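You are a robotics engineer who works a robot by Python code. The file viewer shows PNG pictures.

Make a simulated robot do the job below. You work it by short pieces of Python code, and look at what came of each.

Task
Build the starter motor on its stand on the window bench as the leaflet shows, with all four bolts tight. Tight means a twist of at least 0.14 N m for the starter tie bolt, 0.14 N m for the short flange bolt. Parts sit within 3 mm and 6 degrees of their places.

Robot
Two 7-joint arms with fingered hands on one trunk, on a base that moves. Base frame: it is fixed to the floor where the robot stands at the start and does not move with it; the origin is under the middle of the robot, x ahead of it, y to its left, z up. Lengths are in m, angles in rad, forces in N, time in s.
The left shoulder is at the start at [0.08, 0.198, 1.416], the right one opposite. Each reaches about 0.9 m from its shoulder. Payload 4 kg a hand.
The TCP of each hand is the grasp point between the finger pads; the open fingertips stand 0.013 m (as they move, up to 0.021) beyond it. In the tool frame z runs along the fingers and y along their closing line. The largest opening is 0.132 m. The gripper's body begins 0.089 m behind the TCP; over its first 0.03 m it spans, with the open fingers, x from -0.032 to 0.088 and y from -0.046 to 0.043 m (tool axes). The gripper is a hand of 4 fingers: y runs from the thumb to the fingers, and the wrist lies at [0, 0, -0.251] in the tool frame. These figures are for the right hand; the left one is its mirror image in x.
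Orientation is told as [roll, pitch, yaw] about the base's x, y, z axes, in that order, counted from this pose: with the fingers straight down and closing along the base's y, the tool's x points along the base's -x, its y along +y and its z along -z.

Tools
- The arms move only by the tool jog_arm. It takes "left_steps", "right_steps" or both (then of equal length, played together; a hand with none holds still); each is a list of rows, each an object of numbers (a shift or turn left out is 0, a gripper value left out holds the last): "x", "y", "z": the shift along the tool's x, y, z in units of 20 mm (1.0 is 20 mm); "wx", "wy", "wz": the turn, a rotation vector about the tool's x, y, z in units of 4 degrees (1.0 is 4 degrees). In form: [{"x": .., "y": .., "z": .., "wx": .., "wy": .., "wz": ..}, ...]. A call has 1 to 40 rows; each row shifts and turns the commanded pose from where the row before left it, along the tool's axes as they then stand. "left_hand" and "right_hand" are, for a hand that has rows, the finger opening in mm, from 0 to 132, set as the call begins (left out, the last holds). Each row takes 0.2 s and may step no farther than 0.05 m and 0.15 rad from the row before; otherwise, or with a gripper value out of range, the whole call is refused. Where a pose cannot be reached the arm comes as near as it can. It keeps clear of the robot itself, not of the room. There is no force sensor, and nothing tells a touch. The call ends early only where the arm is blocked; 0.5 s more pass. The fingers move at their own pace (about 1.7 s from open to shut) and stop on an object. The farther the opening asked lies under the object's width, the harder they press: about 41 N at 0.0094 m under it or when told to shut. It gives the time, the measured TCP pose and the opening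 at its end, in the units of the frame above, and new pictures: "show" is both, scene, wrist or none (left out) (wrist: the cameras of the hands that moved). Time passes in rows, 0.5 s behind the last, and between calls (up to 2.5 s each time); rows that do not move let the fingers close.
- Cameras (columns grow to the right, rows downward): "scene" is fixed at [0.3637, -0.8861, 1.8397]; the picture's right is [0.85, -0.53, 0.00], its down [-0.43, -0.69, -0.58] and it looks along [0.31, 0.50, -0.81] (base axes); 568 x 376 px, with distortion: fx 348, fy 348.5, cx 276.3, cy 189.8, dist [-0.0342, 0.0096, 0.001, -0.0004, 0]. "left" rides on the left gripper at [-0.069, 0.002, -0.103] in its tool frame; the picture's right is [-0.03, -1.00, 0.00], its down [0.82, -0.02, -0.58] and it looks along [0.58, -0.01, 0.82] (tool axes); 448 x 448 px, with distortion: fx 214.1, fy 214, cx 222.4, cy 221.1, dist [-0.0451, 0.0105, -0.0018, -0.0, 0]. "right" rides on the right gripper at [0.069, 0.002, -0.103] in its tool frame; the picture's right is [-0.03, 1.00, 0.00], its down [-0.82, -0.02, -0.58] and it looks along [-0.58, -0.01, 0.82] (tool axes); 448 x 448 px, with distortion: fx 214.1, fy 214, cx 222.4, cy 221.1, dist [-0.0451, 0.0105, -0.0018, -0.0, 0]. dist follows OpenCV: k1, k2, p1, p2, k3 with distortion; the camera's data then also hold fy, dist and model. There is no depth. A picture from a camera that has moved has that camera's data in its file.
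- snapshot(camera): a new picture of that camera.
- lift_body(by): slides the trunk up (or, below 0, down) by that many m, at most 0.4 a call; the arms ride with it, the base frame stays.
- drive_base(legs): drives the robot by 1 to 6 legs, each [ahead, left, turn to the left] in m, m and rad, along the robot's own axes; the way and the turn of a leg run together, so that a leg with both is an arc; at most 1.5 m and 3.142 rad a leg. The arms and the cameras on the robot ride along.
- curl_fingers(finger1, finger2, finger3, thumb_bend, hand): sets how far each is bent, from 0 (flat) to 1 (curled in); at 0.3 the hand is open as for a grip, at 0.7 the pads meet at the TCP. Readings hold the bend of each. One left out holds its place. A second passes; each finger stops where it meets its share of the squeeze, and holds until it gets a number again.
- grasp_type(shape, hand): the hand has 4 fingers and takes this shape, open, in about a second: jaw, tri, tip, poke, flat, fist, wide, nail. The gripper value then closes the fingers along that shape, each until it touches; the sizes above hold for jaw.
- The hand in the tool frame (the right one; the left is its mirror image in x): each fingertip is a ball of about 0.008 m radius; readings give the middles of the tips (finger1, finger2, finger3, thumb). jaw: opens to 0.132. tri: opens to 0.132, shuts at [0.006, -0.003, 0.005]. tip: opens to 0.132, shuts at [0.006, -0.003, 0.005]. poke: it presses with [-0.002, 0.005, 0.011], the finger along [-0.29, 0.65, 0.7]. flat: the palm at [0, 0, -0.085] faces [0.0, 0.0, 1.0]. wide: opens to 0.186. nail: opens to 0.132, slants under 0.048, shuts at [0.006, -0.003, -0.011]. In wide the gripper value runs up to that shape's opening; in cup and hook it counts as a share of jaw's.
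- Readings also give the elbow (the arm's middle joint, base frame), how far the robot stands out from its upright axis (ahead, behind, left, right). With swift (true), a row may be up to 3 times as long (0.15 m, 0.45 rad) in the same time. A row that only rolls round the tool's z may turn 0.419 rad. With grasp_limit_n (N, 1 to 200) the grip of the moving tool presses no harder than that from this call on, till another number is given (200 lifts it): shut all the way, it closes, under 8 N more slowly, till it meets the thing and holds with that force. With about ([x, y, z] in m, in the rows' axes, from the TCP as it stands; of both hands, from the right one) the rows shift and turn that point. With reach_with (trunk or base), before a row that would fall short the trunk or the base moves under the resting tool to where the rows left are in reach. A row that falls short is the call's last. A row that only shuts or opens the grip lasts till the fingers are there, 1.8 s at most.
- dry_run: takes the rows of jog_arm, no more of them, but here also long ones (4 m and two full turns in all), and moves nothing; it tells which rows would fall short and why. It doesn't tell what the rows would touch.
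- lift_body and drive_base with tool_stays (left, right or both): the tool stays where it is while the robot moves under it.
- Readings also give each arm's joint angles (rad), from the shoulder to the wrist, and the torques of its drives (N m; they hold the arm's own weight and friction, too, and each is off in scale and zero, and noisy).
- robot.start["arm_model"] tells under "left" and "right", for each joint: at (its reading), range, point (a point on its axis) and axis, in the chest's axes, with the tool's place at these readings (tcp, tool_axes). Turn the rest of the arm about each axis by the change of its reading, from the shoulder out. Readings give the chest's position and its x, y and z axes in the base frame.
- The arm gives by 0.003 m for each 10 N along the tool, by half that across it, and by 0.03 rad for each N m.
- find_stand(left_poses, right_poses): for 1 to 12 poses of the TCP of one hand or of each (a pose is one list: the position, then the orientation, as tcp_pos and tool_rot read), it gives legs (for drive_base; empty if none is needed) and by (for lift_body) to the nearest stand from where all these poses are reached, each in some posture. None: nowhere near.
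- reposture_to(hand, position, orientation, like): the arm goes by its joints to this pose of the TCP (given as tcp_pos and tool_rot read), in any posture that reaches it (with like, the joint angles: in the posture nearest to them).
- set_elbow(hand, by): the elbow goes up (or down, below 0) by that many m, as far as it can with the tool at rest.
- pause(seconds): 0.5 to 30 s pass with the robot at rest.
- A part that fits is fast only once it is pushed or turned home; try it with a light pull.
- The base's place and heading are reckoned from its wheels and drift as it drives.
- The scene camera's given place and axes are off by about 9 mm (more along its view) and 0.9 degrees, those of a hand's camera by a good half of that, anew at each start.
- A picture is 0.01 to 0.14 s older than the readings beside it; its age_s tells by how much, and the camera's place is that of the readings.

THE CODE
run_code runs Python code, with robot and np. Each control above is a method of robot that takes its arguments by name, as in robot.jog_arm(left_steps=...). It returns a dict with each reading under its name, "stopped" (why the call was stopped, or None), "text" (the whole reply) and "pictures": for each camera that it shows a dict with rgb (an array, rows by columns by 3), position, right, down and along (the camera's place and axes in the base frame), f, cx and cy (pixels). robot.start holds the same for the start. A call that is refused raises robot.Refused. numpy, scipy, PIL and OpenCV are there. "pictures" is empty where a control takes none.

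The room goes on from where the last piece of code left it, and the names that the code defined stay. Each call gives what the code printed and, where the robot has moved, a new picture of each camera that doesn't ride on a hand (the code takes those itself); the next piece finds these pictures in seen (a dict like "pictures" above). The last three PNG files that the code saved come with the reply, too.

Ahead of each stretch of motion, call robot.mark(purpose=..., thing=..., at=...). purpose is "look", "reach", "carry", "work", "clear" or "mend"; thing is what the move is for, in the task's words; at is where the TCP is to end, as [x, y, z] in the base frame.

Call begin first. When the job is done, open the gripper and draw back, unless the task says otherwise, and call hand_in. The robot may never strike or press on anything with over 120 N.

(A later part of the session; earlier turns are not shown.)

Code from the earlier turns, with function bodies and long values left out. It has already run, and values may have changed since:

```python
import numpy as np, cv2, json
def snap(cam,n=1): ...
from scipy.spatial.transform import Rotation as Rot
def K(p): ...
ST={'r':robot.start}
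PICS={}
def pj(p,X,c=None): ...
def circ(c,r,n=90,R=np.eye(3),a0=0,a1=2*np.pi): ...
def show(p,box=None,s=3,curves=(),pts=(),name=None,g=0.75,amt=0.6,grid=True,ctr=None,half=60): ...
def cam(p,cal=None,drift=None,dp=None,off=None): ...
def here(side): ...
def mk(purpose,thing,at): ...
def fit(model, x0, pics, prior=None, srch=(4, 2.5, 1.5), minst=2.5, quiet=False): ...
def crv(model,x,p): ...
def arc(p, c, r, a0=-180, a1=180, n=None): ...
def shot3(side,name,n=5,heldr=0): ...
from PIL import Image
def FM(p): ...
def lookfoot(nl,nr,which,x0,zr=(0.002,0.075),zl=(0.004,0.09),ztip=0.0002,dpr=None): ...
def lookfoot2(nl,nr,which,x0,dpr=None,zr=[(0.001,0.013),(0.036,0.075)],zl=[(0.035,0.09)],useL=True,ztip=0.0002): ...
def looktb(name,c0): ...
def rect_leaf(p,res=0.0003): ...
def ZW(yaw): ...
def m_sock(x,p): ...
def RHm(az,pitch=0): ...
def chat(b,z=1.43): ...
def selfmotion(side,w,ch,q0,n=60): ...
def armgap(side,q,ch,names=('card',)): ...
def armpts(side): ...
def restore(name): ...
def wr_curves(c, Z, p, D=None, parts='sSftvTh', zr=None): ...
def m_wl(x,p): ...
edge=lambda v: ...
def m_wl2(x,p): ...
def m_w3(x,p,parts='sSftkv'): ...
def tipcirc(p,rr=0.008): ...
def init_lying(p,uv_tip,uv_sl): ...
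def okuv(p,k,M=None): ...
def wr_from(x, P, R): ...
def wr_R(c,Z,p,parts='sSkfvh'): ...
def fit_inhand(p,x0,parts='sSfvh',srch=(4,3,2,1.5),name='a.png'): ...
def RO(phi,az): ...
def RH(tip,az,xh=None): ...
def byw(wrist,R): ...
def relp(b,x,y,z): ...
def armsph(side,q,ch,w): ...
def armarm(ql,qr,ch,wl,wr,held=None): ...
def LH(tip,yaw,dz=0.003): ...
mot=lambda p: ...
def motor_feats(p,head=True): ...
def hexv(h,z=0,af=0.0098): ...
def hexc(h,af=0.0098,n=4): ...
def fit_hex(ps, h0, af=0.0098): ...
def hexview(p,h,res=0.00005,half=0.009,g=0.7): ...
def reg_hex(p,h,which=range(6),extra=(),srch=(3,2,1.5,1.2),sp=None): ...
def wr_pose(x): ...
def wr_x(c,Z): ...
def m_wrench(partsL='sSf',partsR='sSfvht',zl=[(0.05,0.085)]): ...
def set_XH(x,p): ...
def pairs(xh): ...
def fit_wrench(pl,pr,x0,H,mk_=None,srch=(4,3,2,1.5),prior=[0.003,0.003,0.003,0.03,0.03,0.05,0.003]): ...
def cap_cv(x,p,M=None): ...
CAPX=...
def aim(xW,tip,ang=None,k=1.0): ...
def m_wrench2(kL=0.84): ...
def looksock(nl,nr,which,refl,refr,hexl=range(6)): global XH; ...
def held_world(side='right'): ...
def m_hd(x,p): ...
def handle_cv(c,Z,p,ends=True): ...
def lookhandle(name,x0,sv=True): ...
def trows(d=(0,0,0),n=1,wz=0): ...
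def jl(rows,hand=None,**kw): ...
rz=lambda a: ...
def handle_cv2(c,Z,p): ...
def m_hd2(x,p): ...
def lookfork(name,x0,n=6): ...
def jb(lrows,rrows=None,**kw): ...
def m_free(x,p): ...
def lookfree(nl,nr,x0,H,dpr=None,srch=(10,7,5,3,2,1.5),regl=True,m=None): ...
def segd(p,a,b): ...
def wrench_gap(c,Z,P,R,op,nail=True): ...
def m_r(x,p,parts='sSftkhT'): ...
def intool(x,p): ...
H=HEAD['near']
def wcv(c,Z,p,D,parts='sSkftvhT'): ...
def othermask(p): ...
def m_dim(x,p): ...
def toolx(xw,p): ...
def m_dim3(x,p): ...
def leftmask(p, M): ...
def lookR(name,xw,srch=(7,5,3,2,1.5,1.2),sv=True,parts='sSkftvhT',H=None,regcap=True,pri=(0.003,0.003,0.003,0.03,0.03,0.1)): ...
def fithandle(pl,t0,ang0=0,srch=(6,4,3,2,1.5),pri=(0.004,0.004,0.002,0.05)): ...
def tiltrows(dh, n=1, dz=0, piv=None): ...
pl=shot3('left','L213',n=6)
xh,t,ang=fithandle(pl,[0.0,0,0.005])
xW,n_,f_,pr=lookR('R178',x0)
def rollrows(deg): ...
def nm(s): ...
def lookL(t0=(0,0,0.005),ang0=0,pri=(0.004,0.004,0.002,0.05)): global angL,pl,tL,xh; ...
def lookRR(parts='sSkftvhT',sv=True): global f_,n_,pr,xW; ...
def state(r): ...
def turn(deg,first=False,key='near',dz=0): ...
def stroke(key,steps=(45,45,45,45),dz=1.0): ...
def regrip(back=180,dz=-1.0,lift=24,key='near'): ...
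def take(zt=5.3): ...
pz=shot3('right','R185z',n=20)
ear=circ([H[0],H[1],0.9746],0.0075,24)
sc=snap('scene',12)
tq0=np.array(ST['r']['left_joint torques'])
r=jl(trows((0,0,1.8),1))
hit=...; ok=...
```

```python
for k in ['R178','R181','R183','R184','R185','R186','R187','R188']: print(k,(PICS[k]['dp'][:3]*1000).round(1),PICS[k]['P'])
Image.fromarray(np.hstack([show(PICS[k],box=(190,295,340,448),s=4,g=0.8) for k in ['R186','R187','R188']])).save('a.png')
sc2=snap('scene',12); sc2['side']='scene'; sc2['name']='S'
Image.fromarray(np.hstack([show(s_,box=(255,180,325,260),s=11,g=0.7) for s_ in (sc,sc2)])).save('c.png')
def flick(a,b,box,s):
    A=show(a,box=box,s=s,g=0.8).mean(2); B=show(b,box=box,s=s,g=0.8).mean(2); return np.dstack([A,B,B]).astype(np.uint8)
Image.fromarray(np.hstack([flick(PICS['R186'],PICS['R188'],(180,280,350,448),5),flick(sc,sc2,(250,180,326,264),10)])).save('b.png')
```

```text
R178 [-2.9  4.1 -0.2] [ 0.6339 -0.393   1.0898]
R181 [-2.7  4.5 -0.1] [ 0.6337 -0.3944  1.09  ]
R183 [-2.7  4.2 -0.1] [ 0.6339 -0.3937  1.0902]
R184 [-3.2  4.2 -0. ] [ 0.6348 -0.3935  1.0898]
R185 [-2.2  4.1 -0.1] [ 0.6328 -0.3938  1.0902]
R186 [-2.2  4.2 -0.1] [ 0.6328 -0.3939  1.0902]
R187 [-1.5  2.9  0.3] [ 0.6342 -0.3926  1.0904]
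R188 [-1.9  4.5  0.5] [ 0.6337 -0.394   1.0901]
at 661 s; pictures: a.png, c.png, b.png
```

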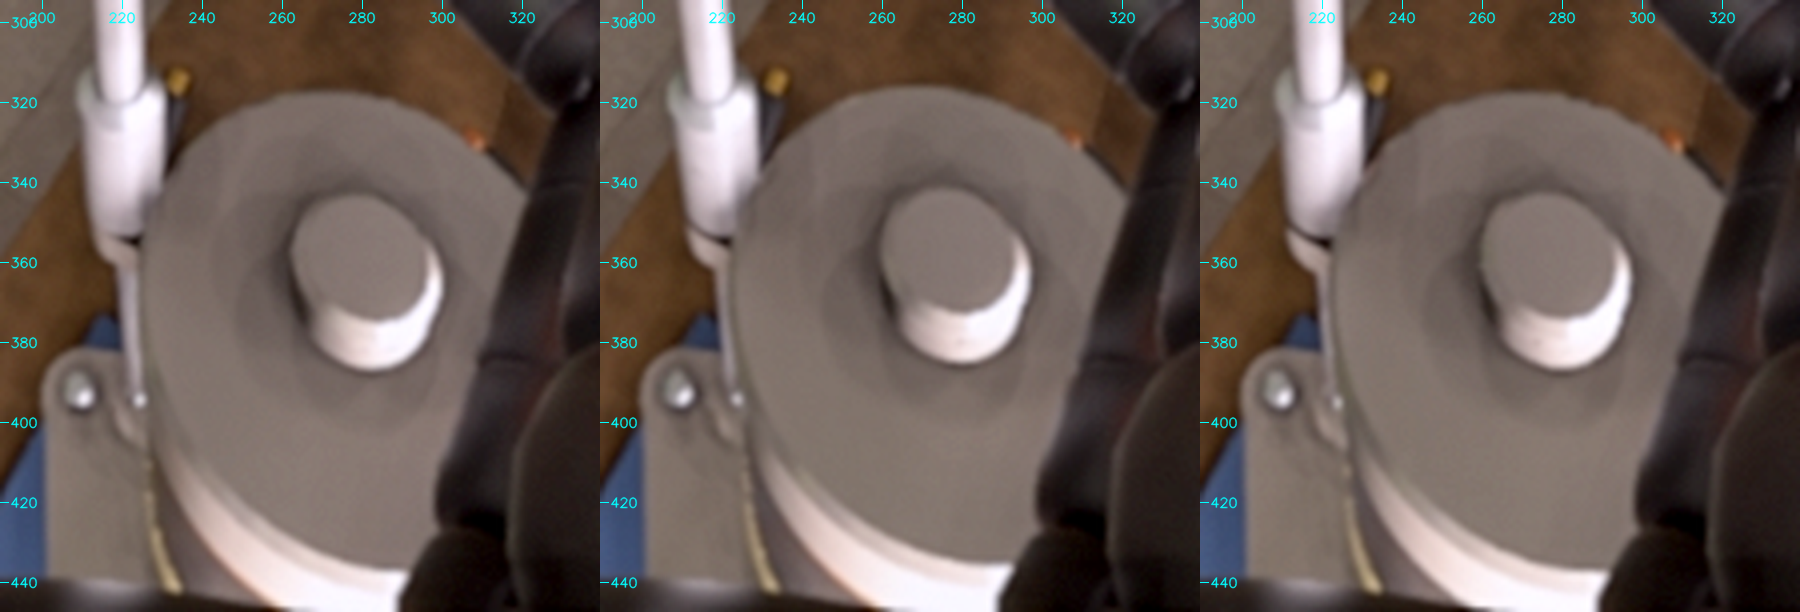

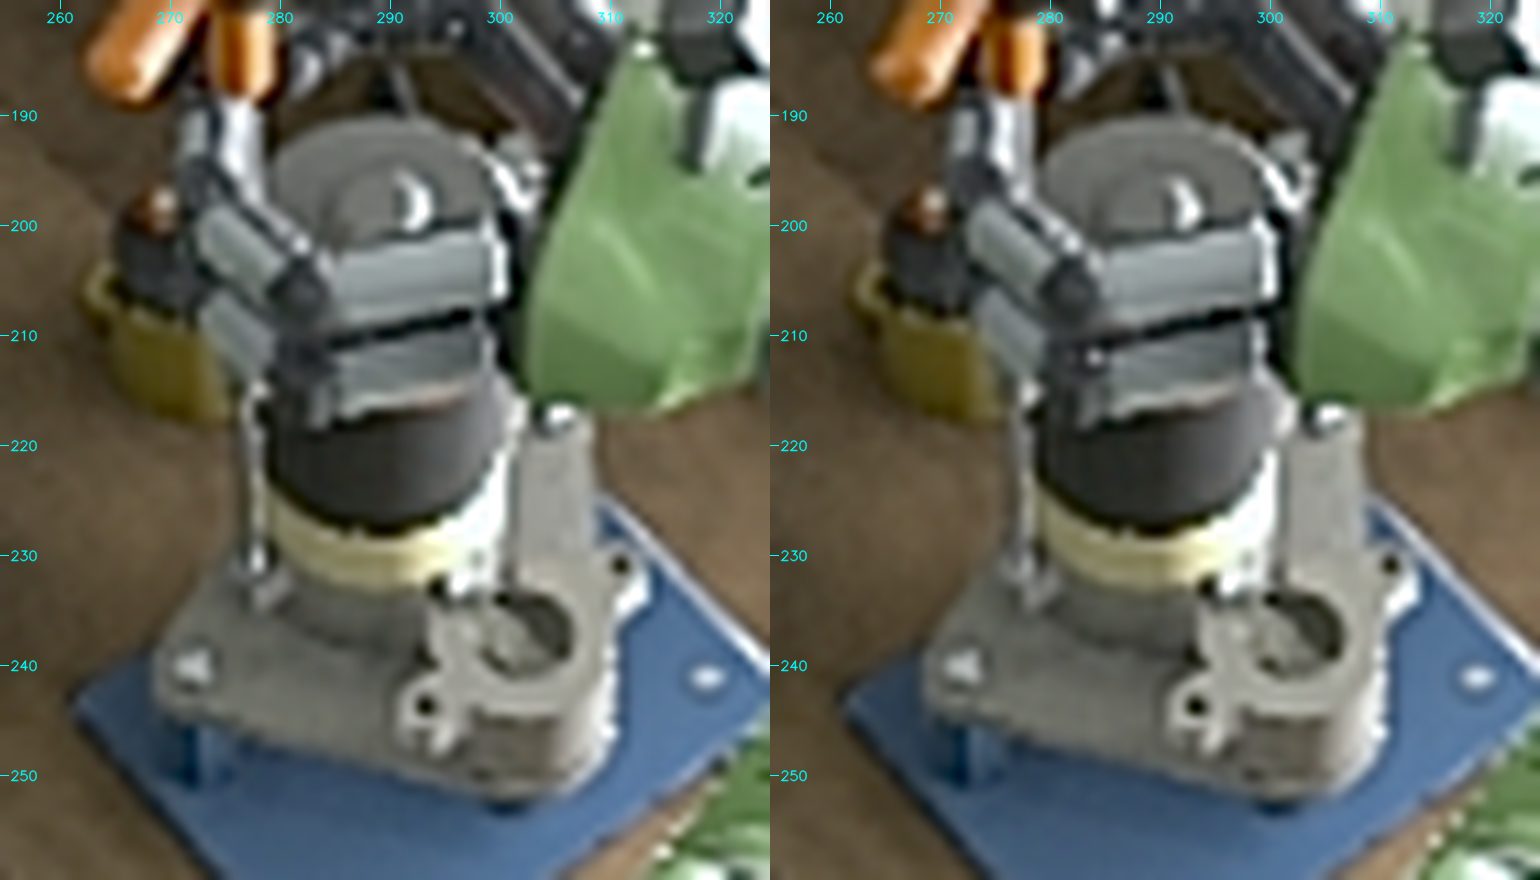

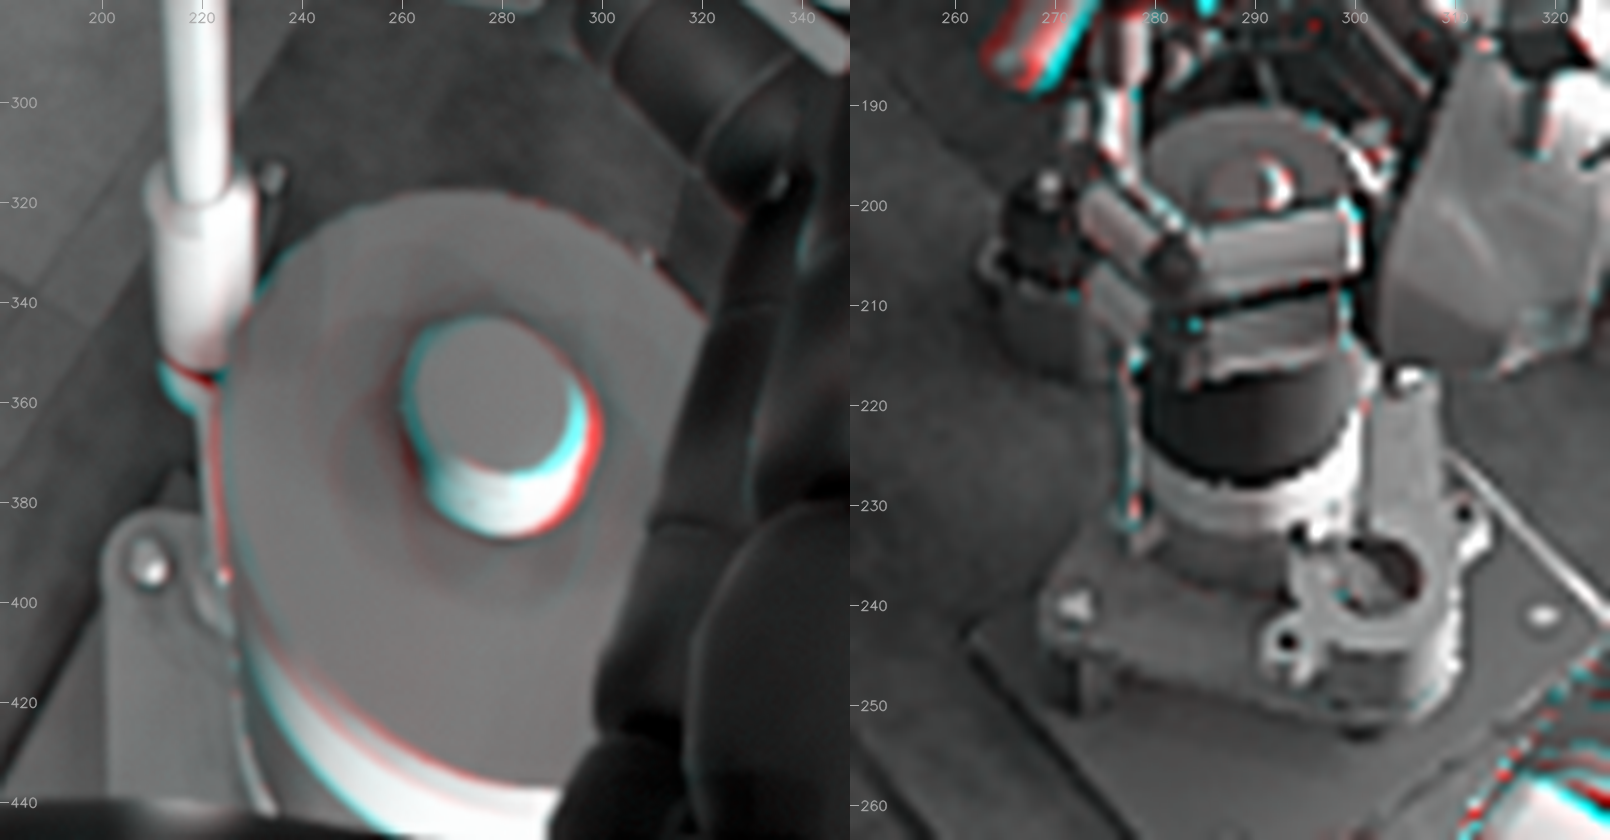

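```python
def capshift(p,ref='R186'):
    # boss shift against the housing, in mm (right camera at rest)
    a=PICS[ref]['rgb'].astype(np.float32).mean(2); b=p['rgb'].astype(np.float32).mean(2); out=[]
    for (x0,y0,x1,y1) in ((256,338,304,392),(197,378,217,410)):
        m=cv2.matchTemplate(cv2.resize(b[y0-8:y1+8,x0-8:x1+8],None,fx=5,fy=5,interpolation=cv2.INTER_CUBIC),cv2.resize(a[y0:y1,x0:x1],None,fx=5,fy=5,interpolation=cv2.INTER_CUBIC),cv2.TM_CCOEFF_NORMED)
        j=np.unravel_index(m.argmax(),m.shape); out.append((np.array(j[::-1])-40)/5)
    return ((out[0]-out[1])*0.72).round(1)
print([capshift(PICS[k]).tolist() for k in ('R178','R185','R187','R188')])
regrip(back=183,dz=0); take()
for i in range(6):
    tau,tw=turn(30,i==0,'near',0.5 if i==0 else 0); lookL(ang0=angL)
    p=shot3('right','Rtmp',n=4); cs=capshift(p); print('      cap',cs)
    if abs(angL)>9 or abs(tau-0.08)>0.2 or np.abs(cs).max()>2.8: break
lookRR('sSkftv'); show(pl,s=2,curves=crv(m_hd,xh,pl),name='b.png')
```

```text
[[-0.3, -0.1], [0.0, -0.1], [-2.0, -1.2], [-1.9, -0.3]]
right tips [ 13.2   9.  -10.3 -11.6] [-11.2 -12.1 -11.6 -10.6]
L251 handle in tool [0.6 1.8 0.5] turn -1.3 world [ 0.5947 -0.4763  1.1638] 29.5 tips y [ 21.6  21.9 -22.  -22.2] z [4.6 4.8 5.  5.2]
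turned 1650.0    tau7 -0.03 j7 0.396 finger twist -4.9 tips y [ 13.9  10.4 -14.8 -12.1] z [5.6 3.3 3.6 4.3]
L252 handle in tool [ 1.3 -0.7  3.9] turn -4.6 world [ 0.596  -0.4759  1.164 ] 3.3 tips y [ 13.9  10.4 -14.8 -12.1] z [5.6 3.3 3.6 4.3]
      cap [-2.3  0.7]
turned 1680.0    tau7 -0.02 j7 -0.04 finger twist -3.1 tips y [ 13.9  11.7 -15.1 -13.4] z [5.6 4.8 4.5 4.2]
L253 handle in tool [ 1.3 -0.6  5. ] turn -4.8 world [ 0.5969 -0.4772  1.1632] -26.8 tips y [ 13.9  11.7 -15.1 -13.4] z [5.6 4.8 4.5 4.2]
      cap [-3.5 -0.3]
R189 tip-head [  1.1   2.5 -13.4] lean [ 1.6 -1.7] angle -26.8 near [  0.9 -14.4] far [  0.3 -13.7] tcp at 117.2
b.png L253 box (0, 0, 448, 448) s 2
at 671 s; pictures: scene, a.png, b.png
```

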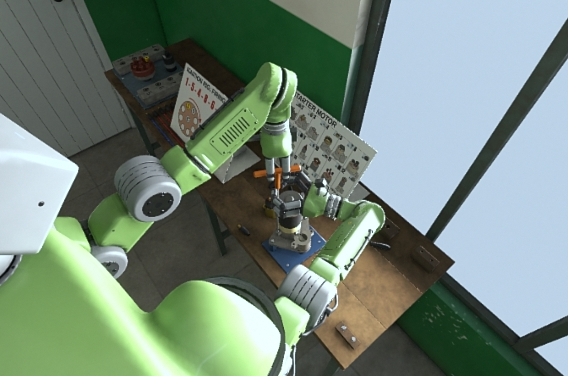

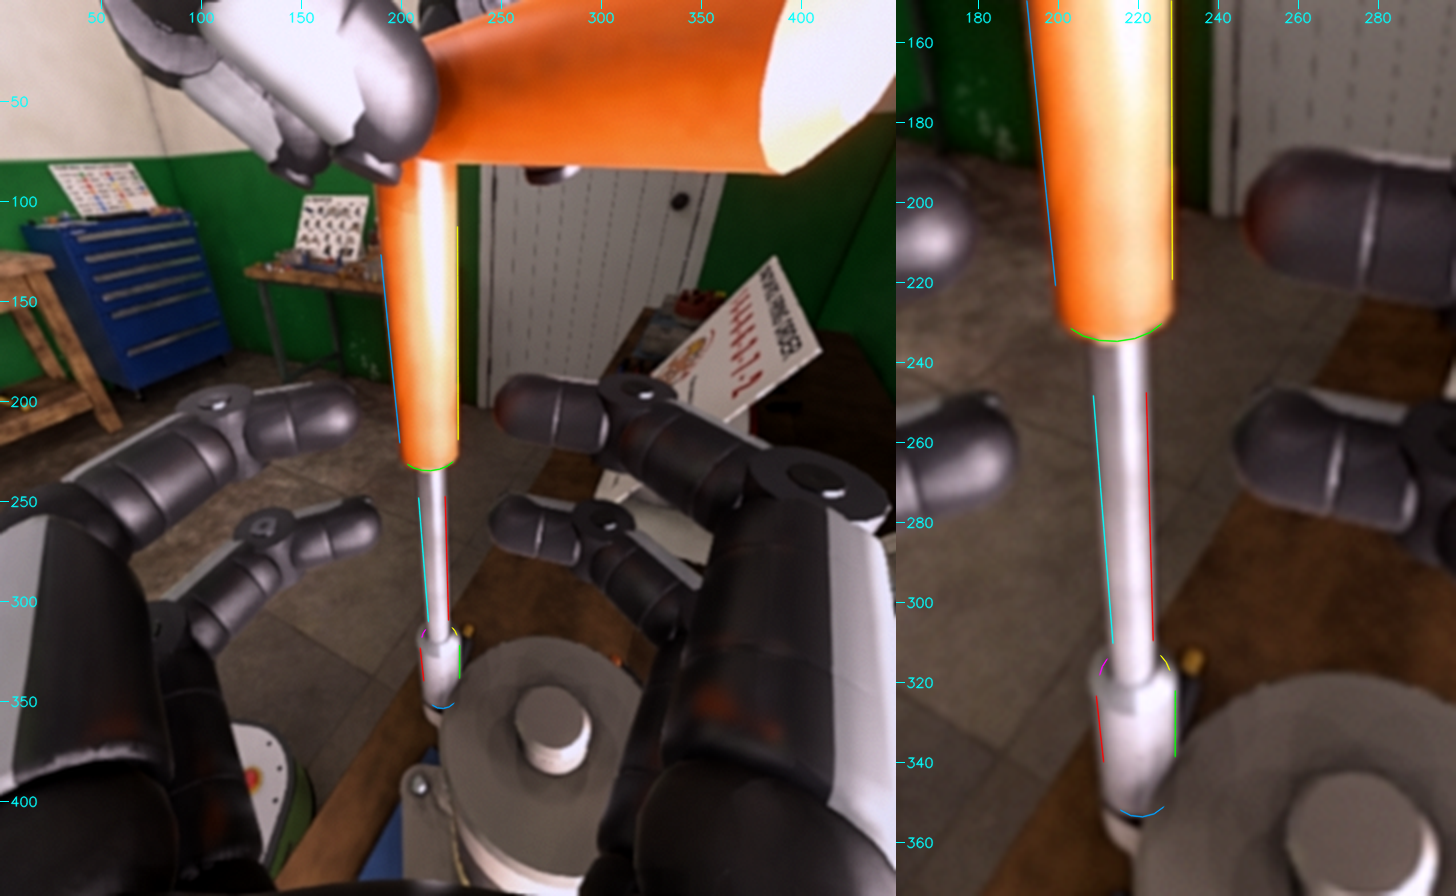

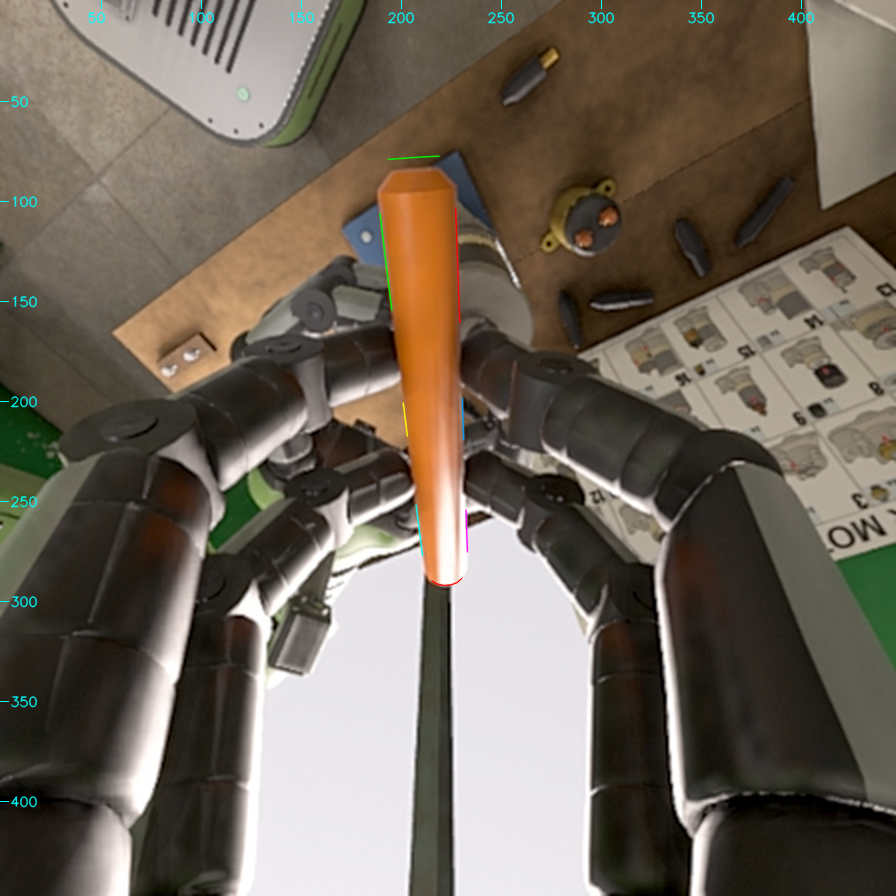

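```python
mk('mend','starter tie bolt',here('left')[0])
for i,a in enumerate((60,45,45)):
    tau,tw=turn(-a,False,'near'); lookL(ang0=0)
    p=shot3('right','Rtmp',n=4); cs=capshift(p); print('      cap',cs)
    if np.abs(cs).max()<0.7: break
lookRR('sSkftv'); show(pl,s=2,curves=crv(m_hd,xh,pl),name='b.png')
```

```text
turned 1620.0    tau7 0.08 j7 0.806 finger twist 5.0 tips y [ 10.7  14.1 -10.9 -13.8] z [3.4 4.1 3.1 4.8]
L254 handle in tool [-0.2 -0.3  3.4] turn -0.0 world [ 0.5936 -0.4765  1.1665] 28.0 tips y [ 10.7  14.1 -10.9 -13.8] z [3.4 4.1 3.1 4.8]
      cap [-2.7 -2. ]
turned 1575.0    tau7 0.11 j7 1.606 finger twist 4.3 tips y [ 10.7  14.1 -12.7 -14.7] z [3.4 4.1 3.6 5. ]
L255 handle in tool [ 0.3 -0.3  5.1] turn 1.7 world [ 0.5937 -0.4781  1.1634] 71.5 tips y [ 10.7  14.1 -12.7 -14.7] z [3.4 4.1 3.6 5. ]
      cap [-1.2 -2.4]
turned 1530.0    tau7 0.11 j7 2.393 finger twist 3.0 tips y [ 12.8  14.1 -11.4 -13.9] z [4.3 4.1 3.7 5.1]
L256 handle in tool [ 0.7 -0.5  3.6] turn 3.8 world [ 0.5944 -0.477   1.1661] 114.6 tips y [ 12.8  14.1 -11.4 -13.9] z [4.3 4.1 3.7 5.1]
      cap [-1.4 -2.7]
R190 tip-head [  0.7   0.6 -12.3] lean [ 0.9 -1.5] angle 114.6 near [  0.1 -12.5] far [ -0.2 -12.2] tcp at 116.5
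b.png L256 box (0, 0, 448, 448) s 2
at 675 s; pictures: scene, a.png, b.png
```

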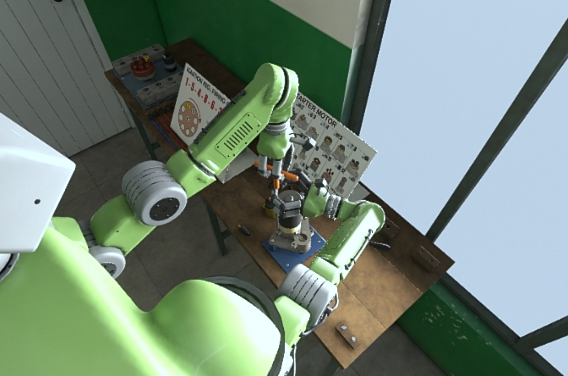

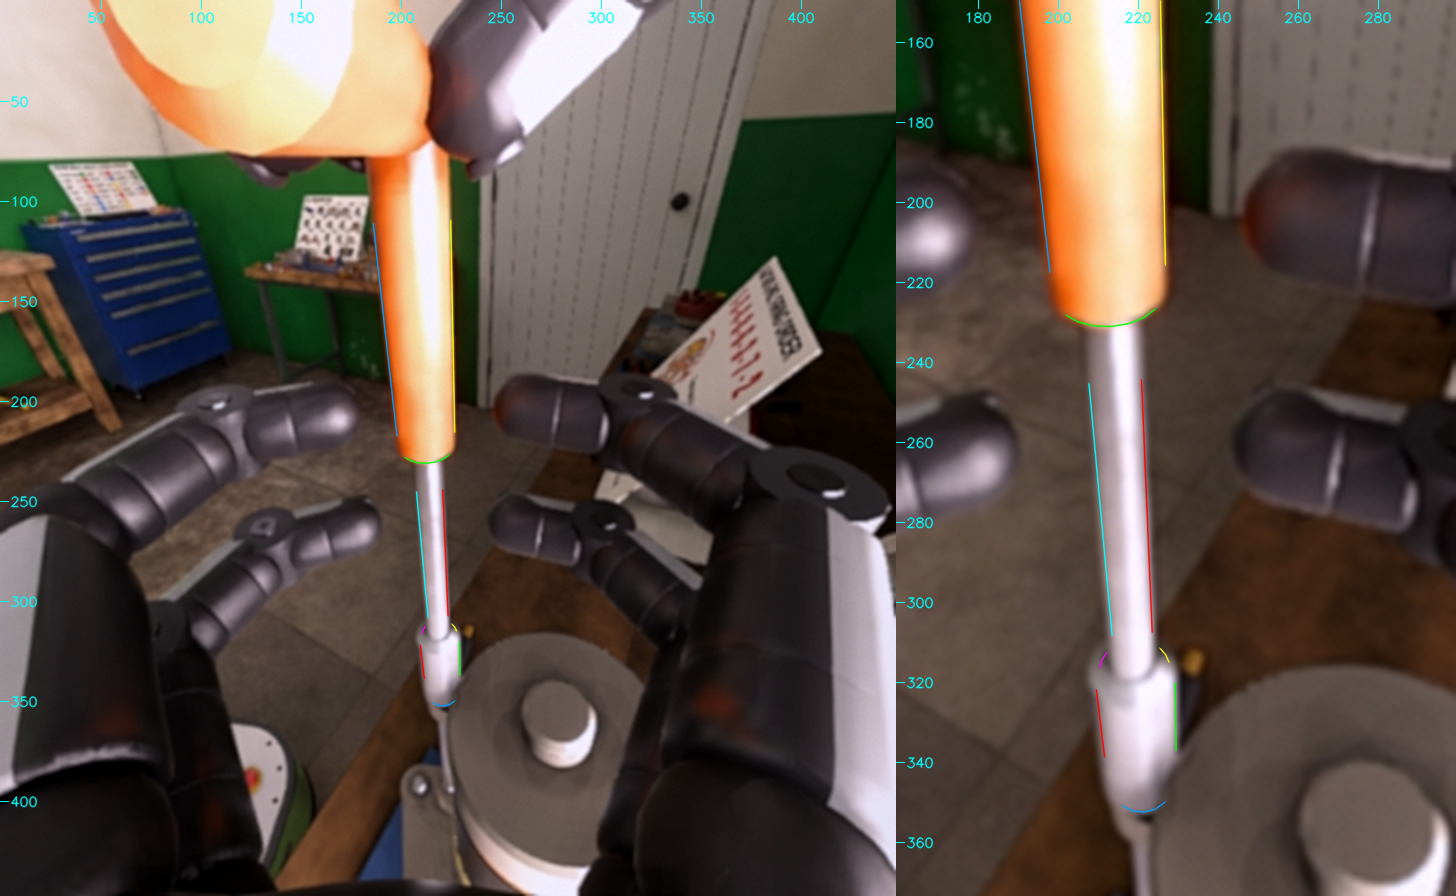

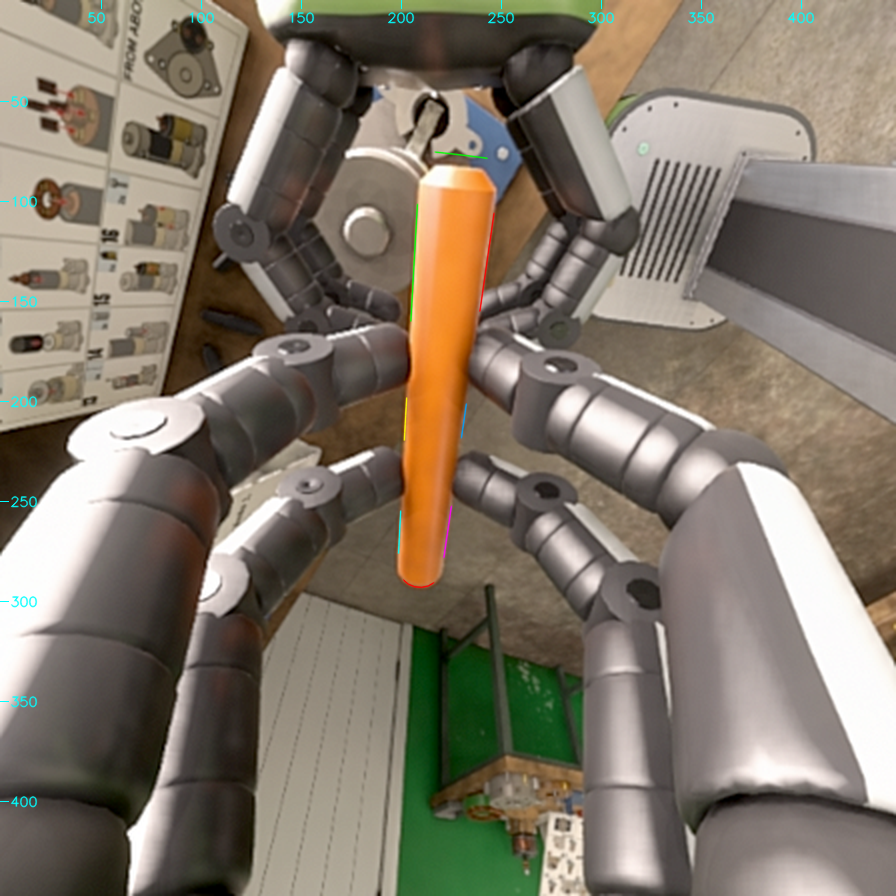

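```python
sc3=snap('scene',16); sc3['side']='scene'; sc3['name']='S'
Image.fromarray(np.hstack([flick(PICS['R186'],PICS['R189'],(180,290,350,448),5),flick(PICS['R186'],PICS['R190'],(180,290,350,448),5)])).save('b.png')
Image.fromarray(np.hstack([show(sc3,box=(260,180,325,255),s=12,g=0.7),flick(sc,sc3,(260,180,325,255),12)])).save('c.png')
show(pl,box=(140,80,270,170),s=12,name='a.png')
```

```text
a.png L256 box (140, 80, 270, 170) s 12
at 675 s; pictures: b.png, c.png, a.png
```

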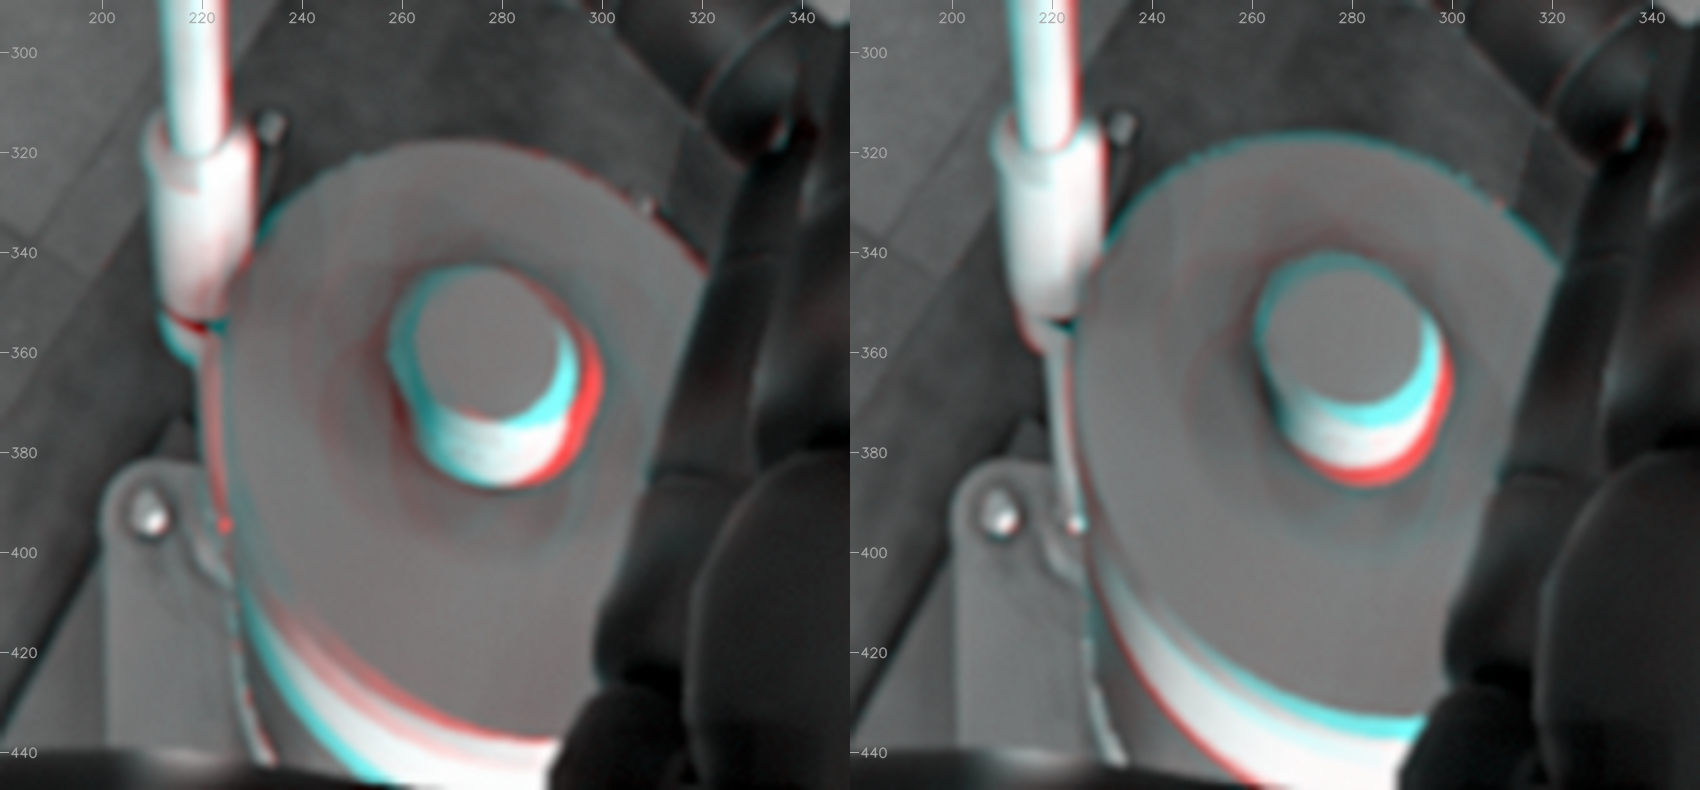

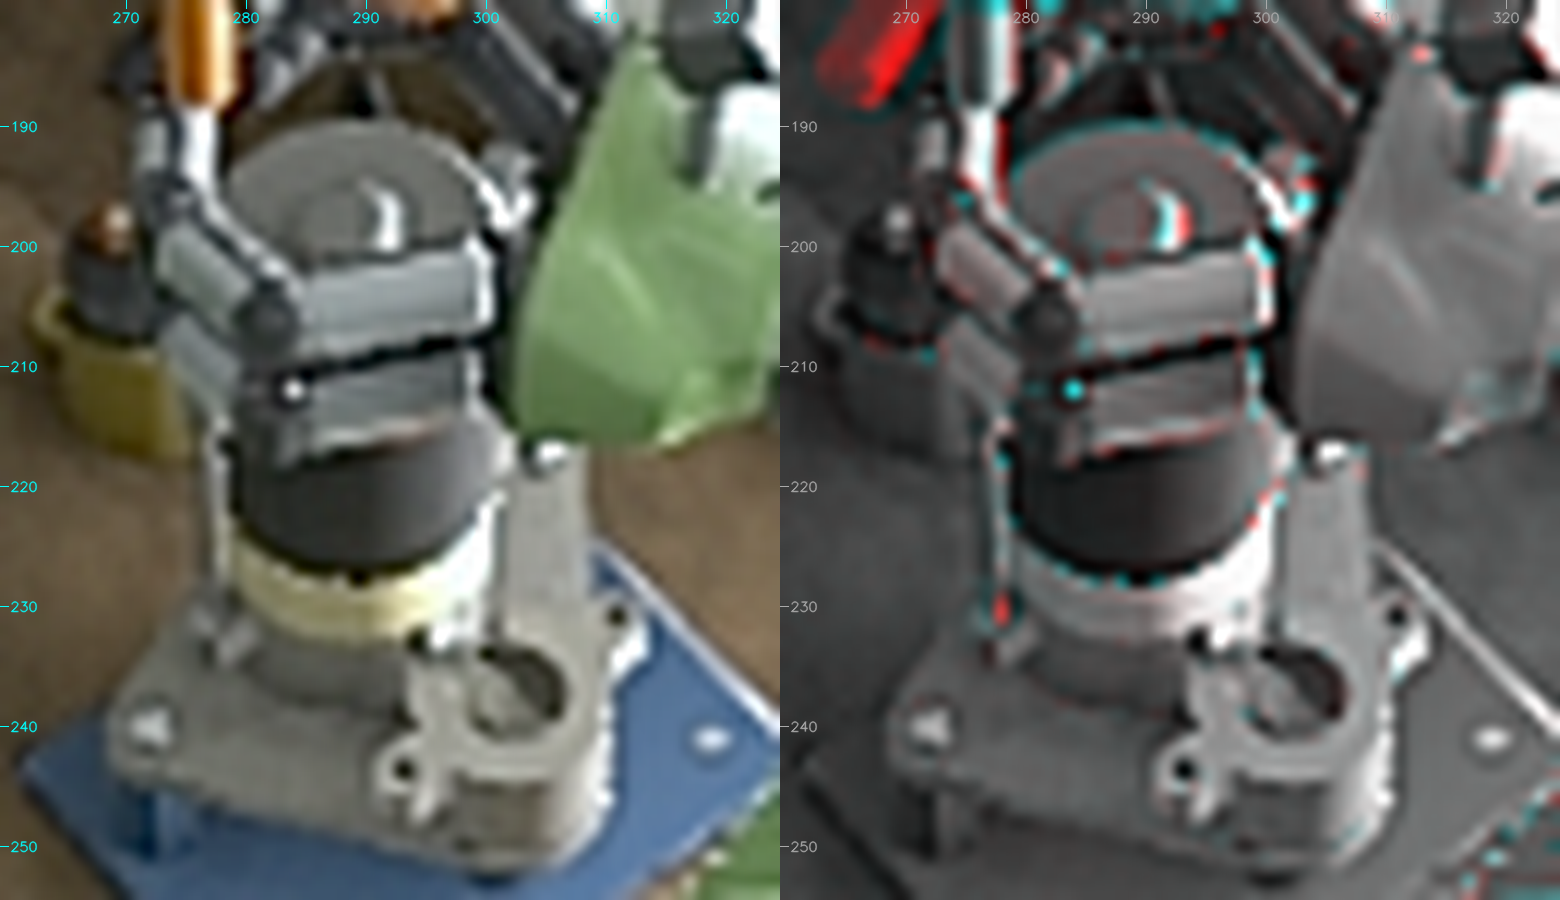

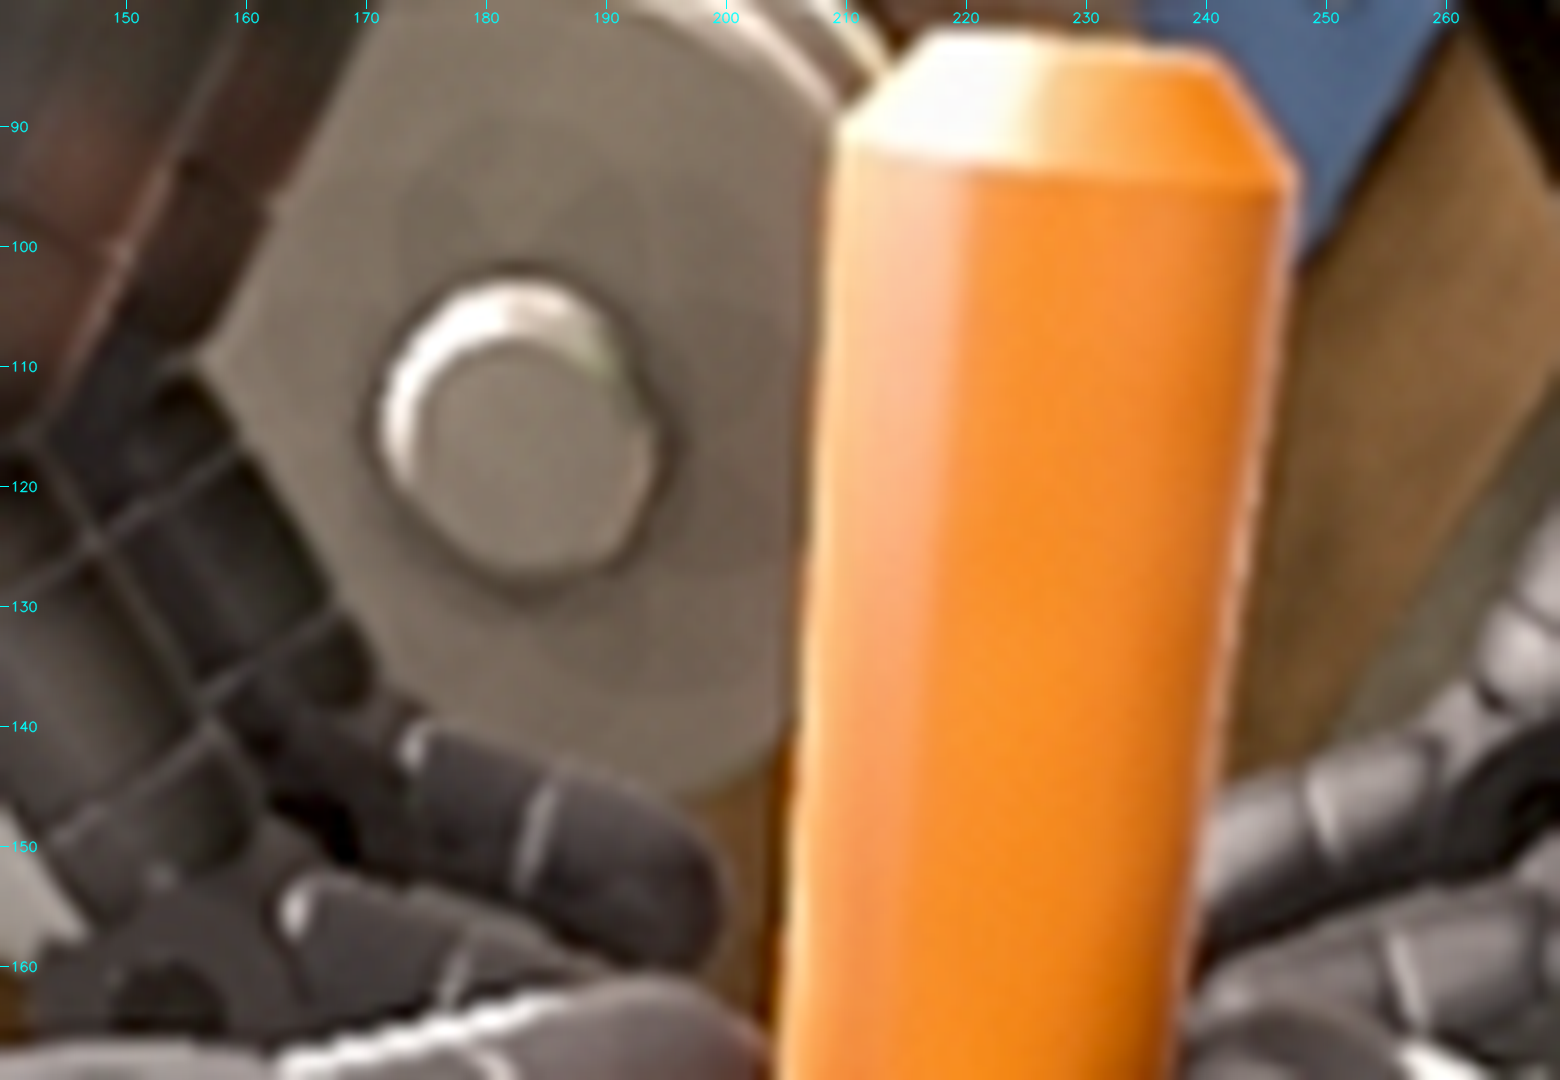

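```python
print(CAPX)
p=PICS['R186']
Image.fromarray(np.hstack([show(PICS[k],box=(190,290,340,448),s=6,curves=crv(cap_cv,CAPX,p),g=0.8) if k=='R186' else show(PICS[k],box=(190,290,340,448),s=6,g=0.8) for k in ('R186','R190')])).save('a.png')
```

```text
[ 0.6419 -0.4755  0.9908  0.0394  1.0038  0.0114]
at 675 s; pictures: a.png
```

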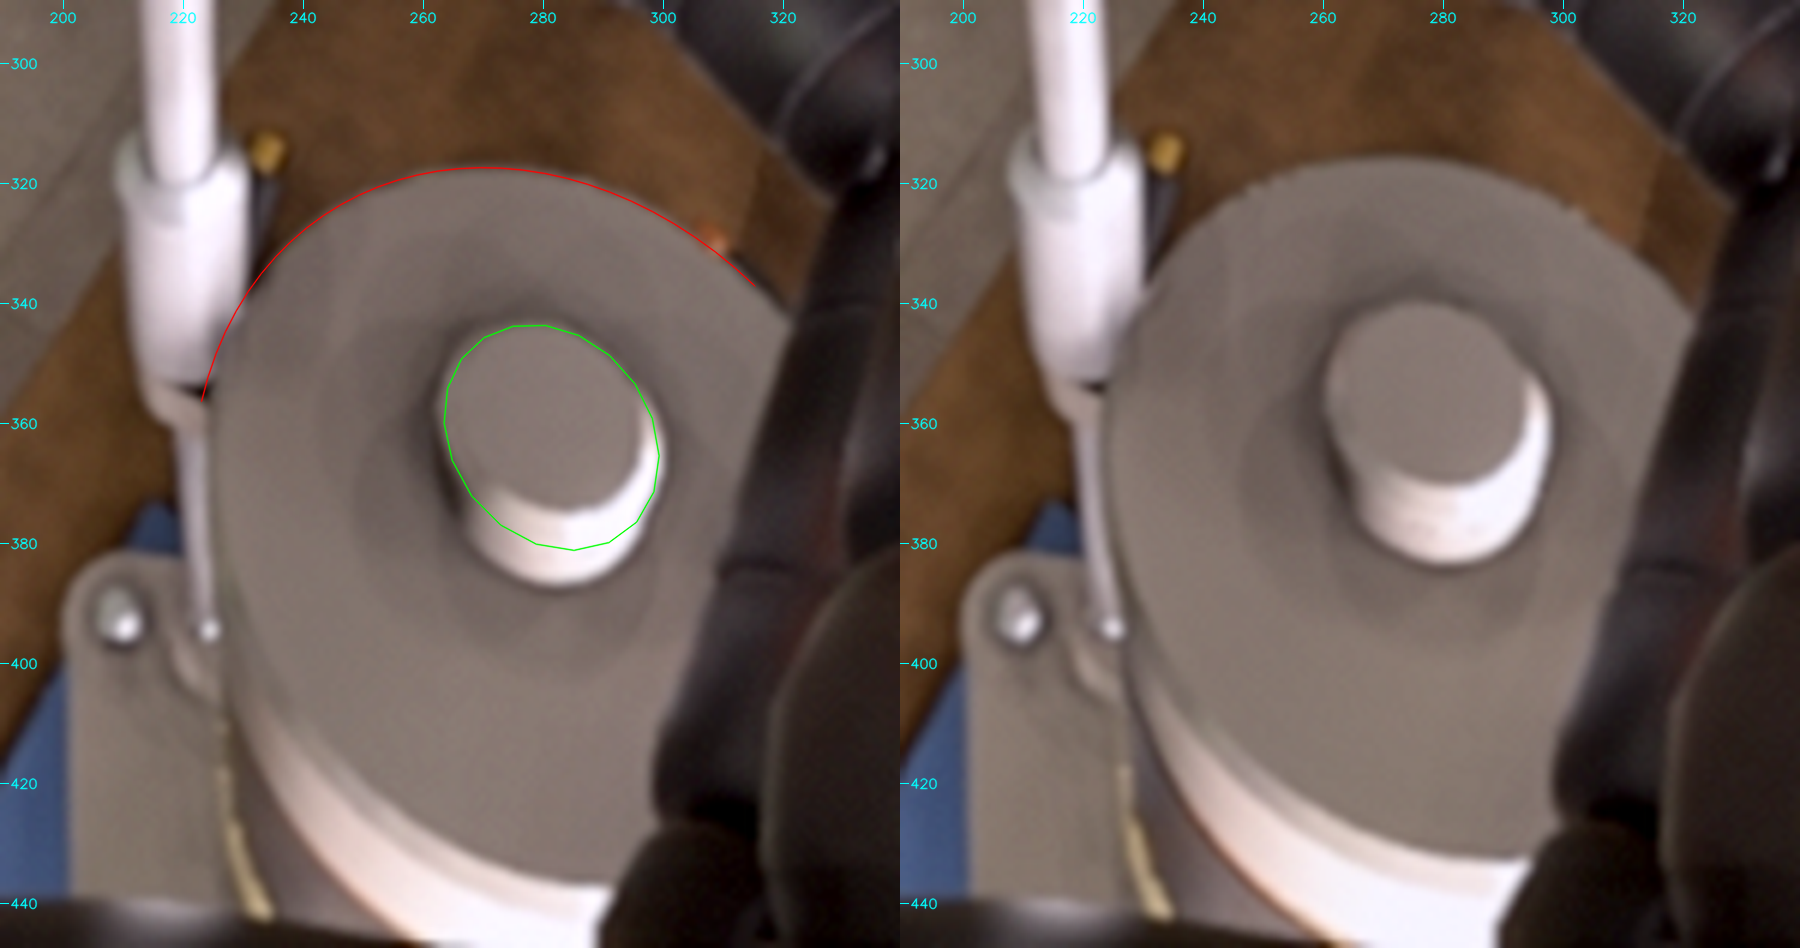

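```python
def cap5(c,Q,D,p):
    o=Q.T@(cam(p)[0]-c); q={'_o':o}
    C=[arc(q,[0,0,-0.0015],D[0],110,250,30),arc(q,[0,0,0],D[1],-60,60,24),arc(q,[0,0,D[2]],D[3],-70,70,24),arc(q,[0,0,D[4]],D[5],-180,180,28),arc(q,[0,0,0],D[6],-75,75,14)]
    M=FM(p).copy()
    if p['side']=='right' and 'mk2' in p: M=np.maximum(M,p['mk2'])
    return [okuv(p,k@Q.T+c,M) for k in C]
M2=np.zeros((448,448),np.uint8); cv2.fillPoly(M2,[np.array([[322,300],[448,300],[448,448],[284,448],[296,420],[305,380],[316,340]])],255); M2[300:345,200:236]=255
for k in ['R186','R187','R188','R189','R190']: PICS[k]['mk2']=M2
p=PICS['R186']; c0=CAPX[:3].copy()
mD=lambda x,p:cap5(np.r_[x[:2],c0[2]],np.eye(3),x[2:],p)
xD=fit(mD,np.r_[c0[:2],0.0394,0.0378,-0.024,0.0394,0.013,0.0102,0.0112],[p],prior=[0.001,0.001,0.0003,0.002,0.006,0.0003,0.002,0.002,0.001],srch=(5,4,3,2,1.5))
DC=xD[2:]; c0=np.r_[xD[:2],c0[2]]
def m_cap5(x,p): return cap5(np.array(x[:3]),Rot.from_rotvec([-x[4],x[3],0]).as_matrix(),DC,p)
ims=[]
for k in ['R186','R187','R188','R189','R190']:
    q=dict(PICS[k]); q['Pf'],q['Rf'],q['dp']=p['Pf'],p['Rf'],p['dp']
    xc=fit(m_cap5,np.r_[c0,0,0],[q],prior=[0.003,0.003,0.003,0.06,0.06],srch=(6,5,4,3,2,1.5),quiet=True)
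    print(k,'shift',((xc[:3]-c0)*1000).round(1),'lean u,v',np.degrees(xc[3:]).round(1))
    if k in('R186','R189','R190'): ims.append(show(q,box=(200,300,330,448),s=5,curves=crv(m_cap5,xc,q),g=0.8))
Image.fromarray(np.hstack(ims)).save('a.png')
```

```text
fit [ 641.8 -474.3   39.3   38.3  -23.2   39.2   10.4   11.8   11.2] +- [0.12 0.25 0.21 0.26 1.99 0.23 0.65 0.14 0.25] rms px 0.36 n 89
R186 shift [ 0.  -0.   0.1] lean u,v [-0.5  0. ]
R187 shift [-1.8 -0.4  1.3] lean u,v [-1.5 -0.1]
R188 shift [-1.3 -0.9  0.7] lean u,v [-2.5 -0.1]
R189 shift [-2.3 -2.   1.9] lean u,v [-4.7 -0.2]
R190 shift [-1.4  0.7  1.8] lean u,v [-2.9  0.6]
at 675 s; pictures: a.png
```

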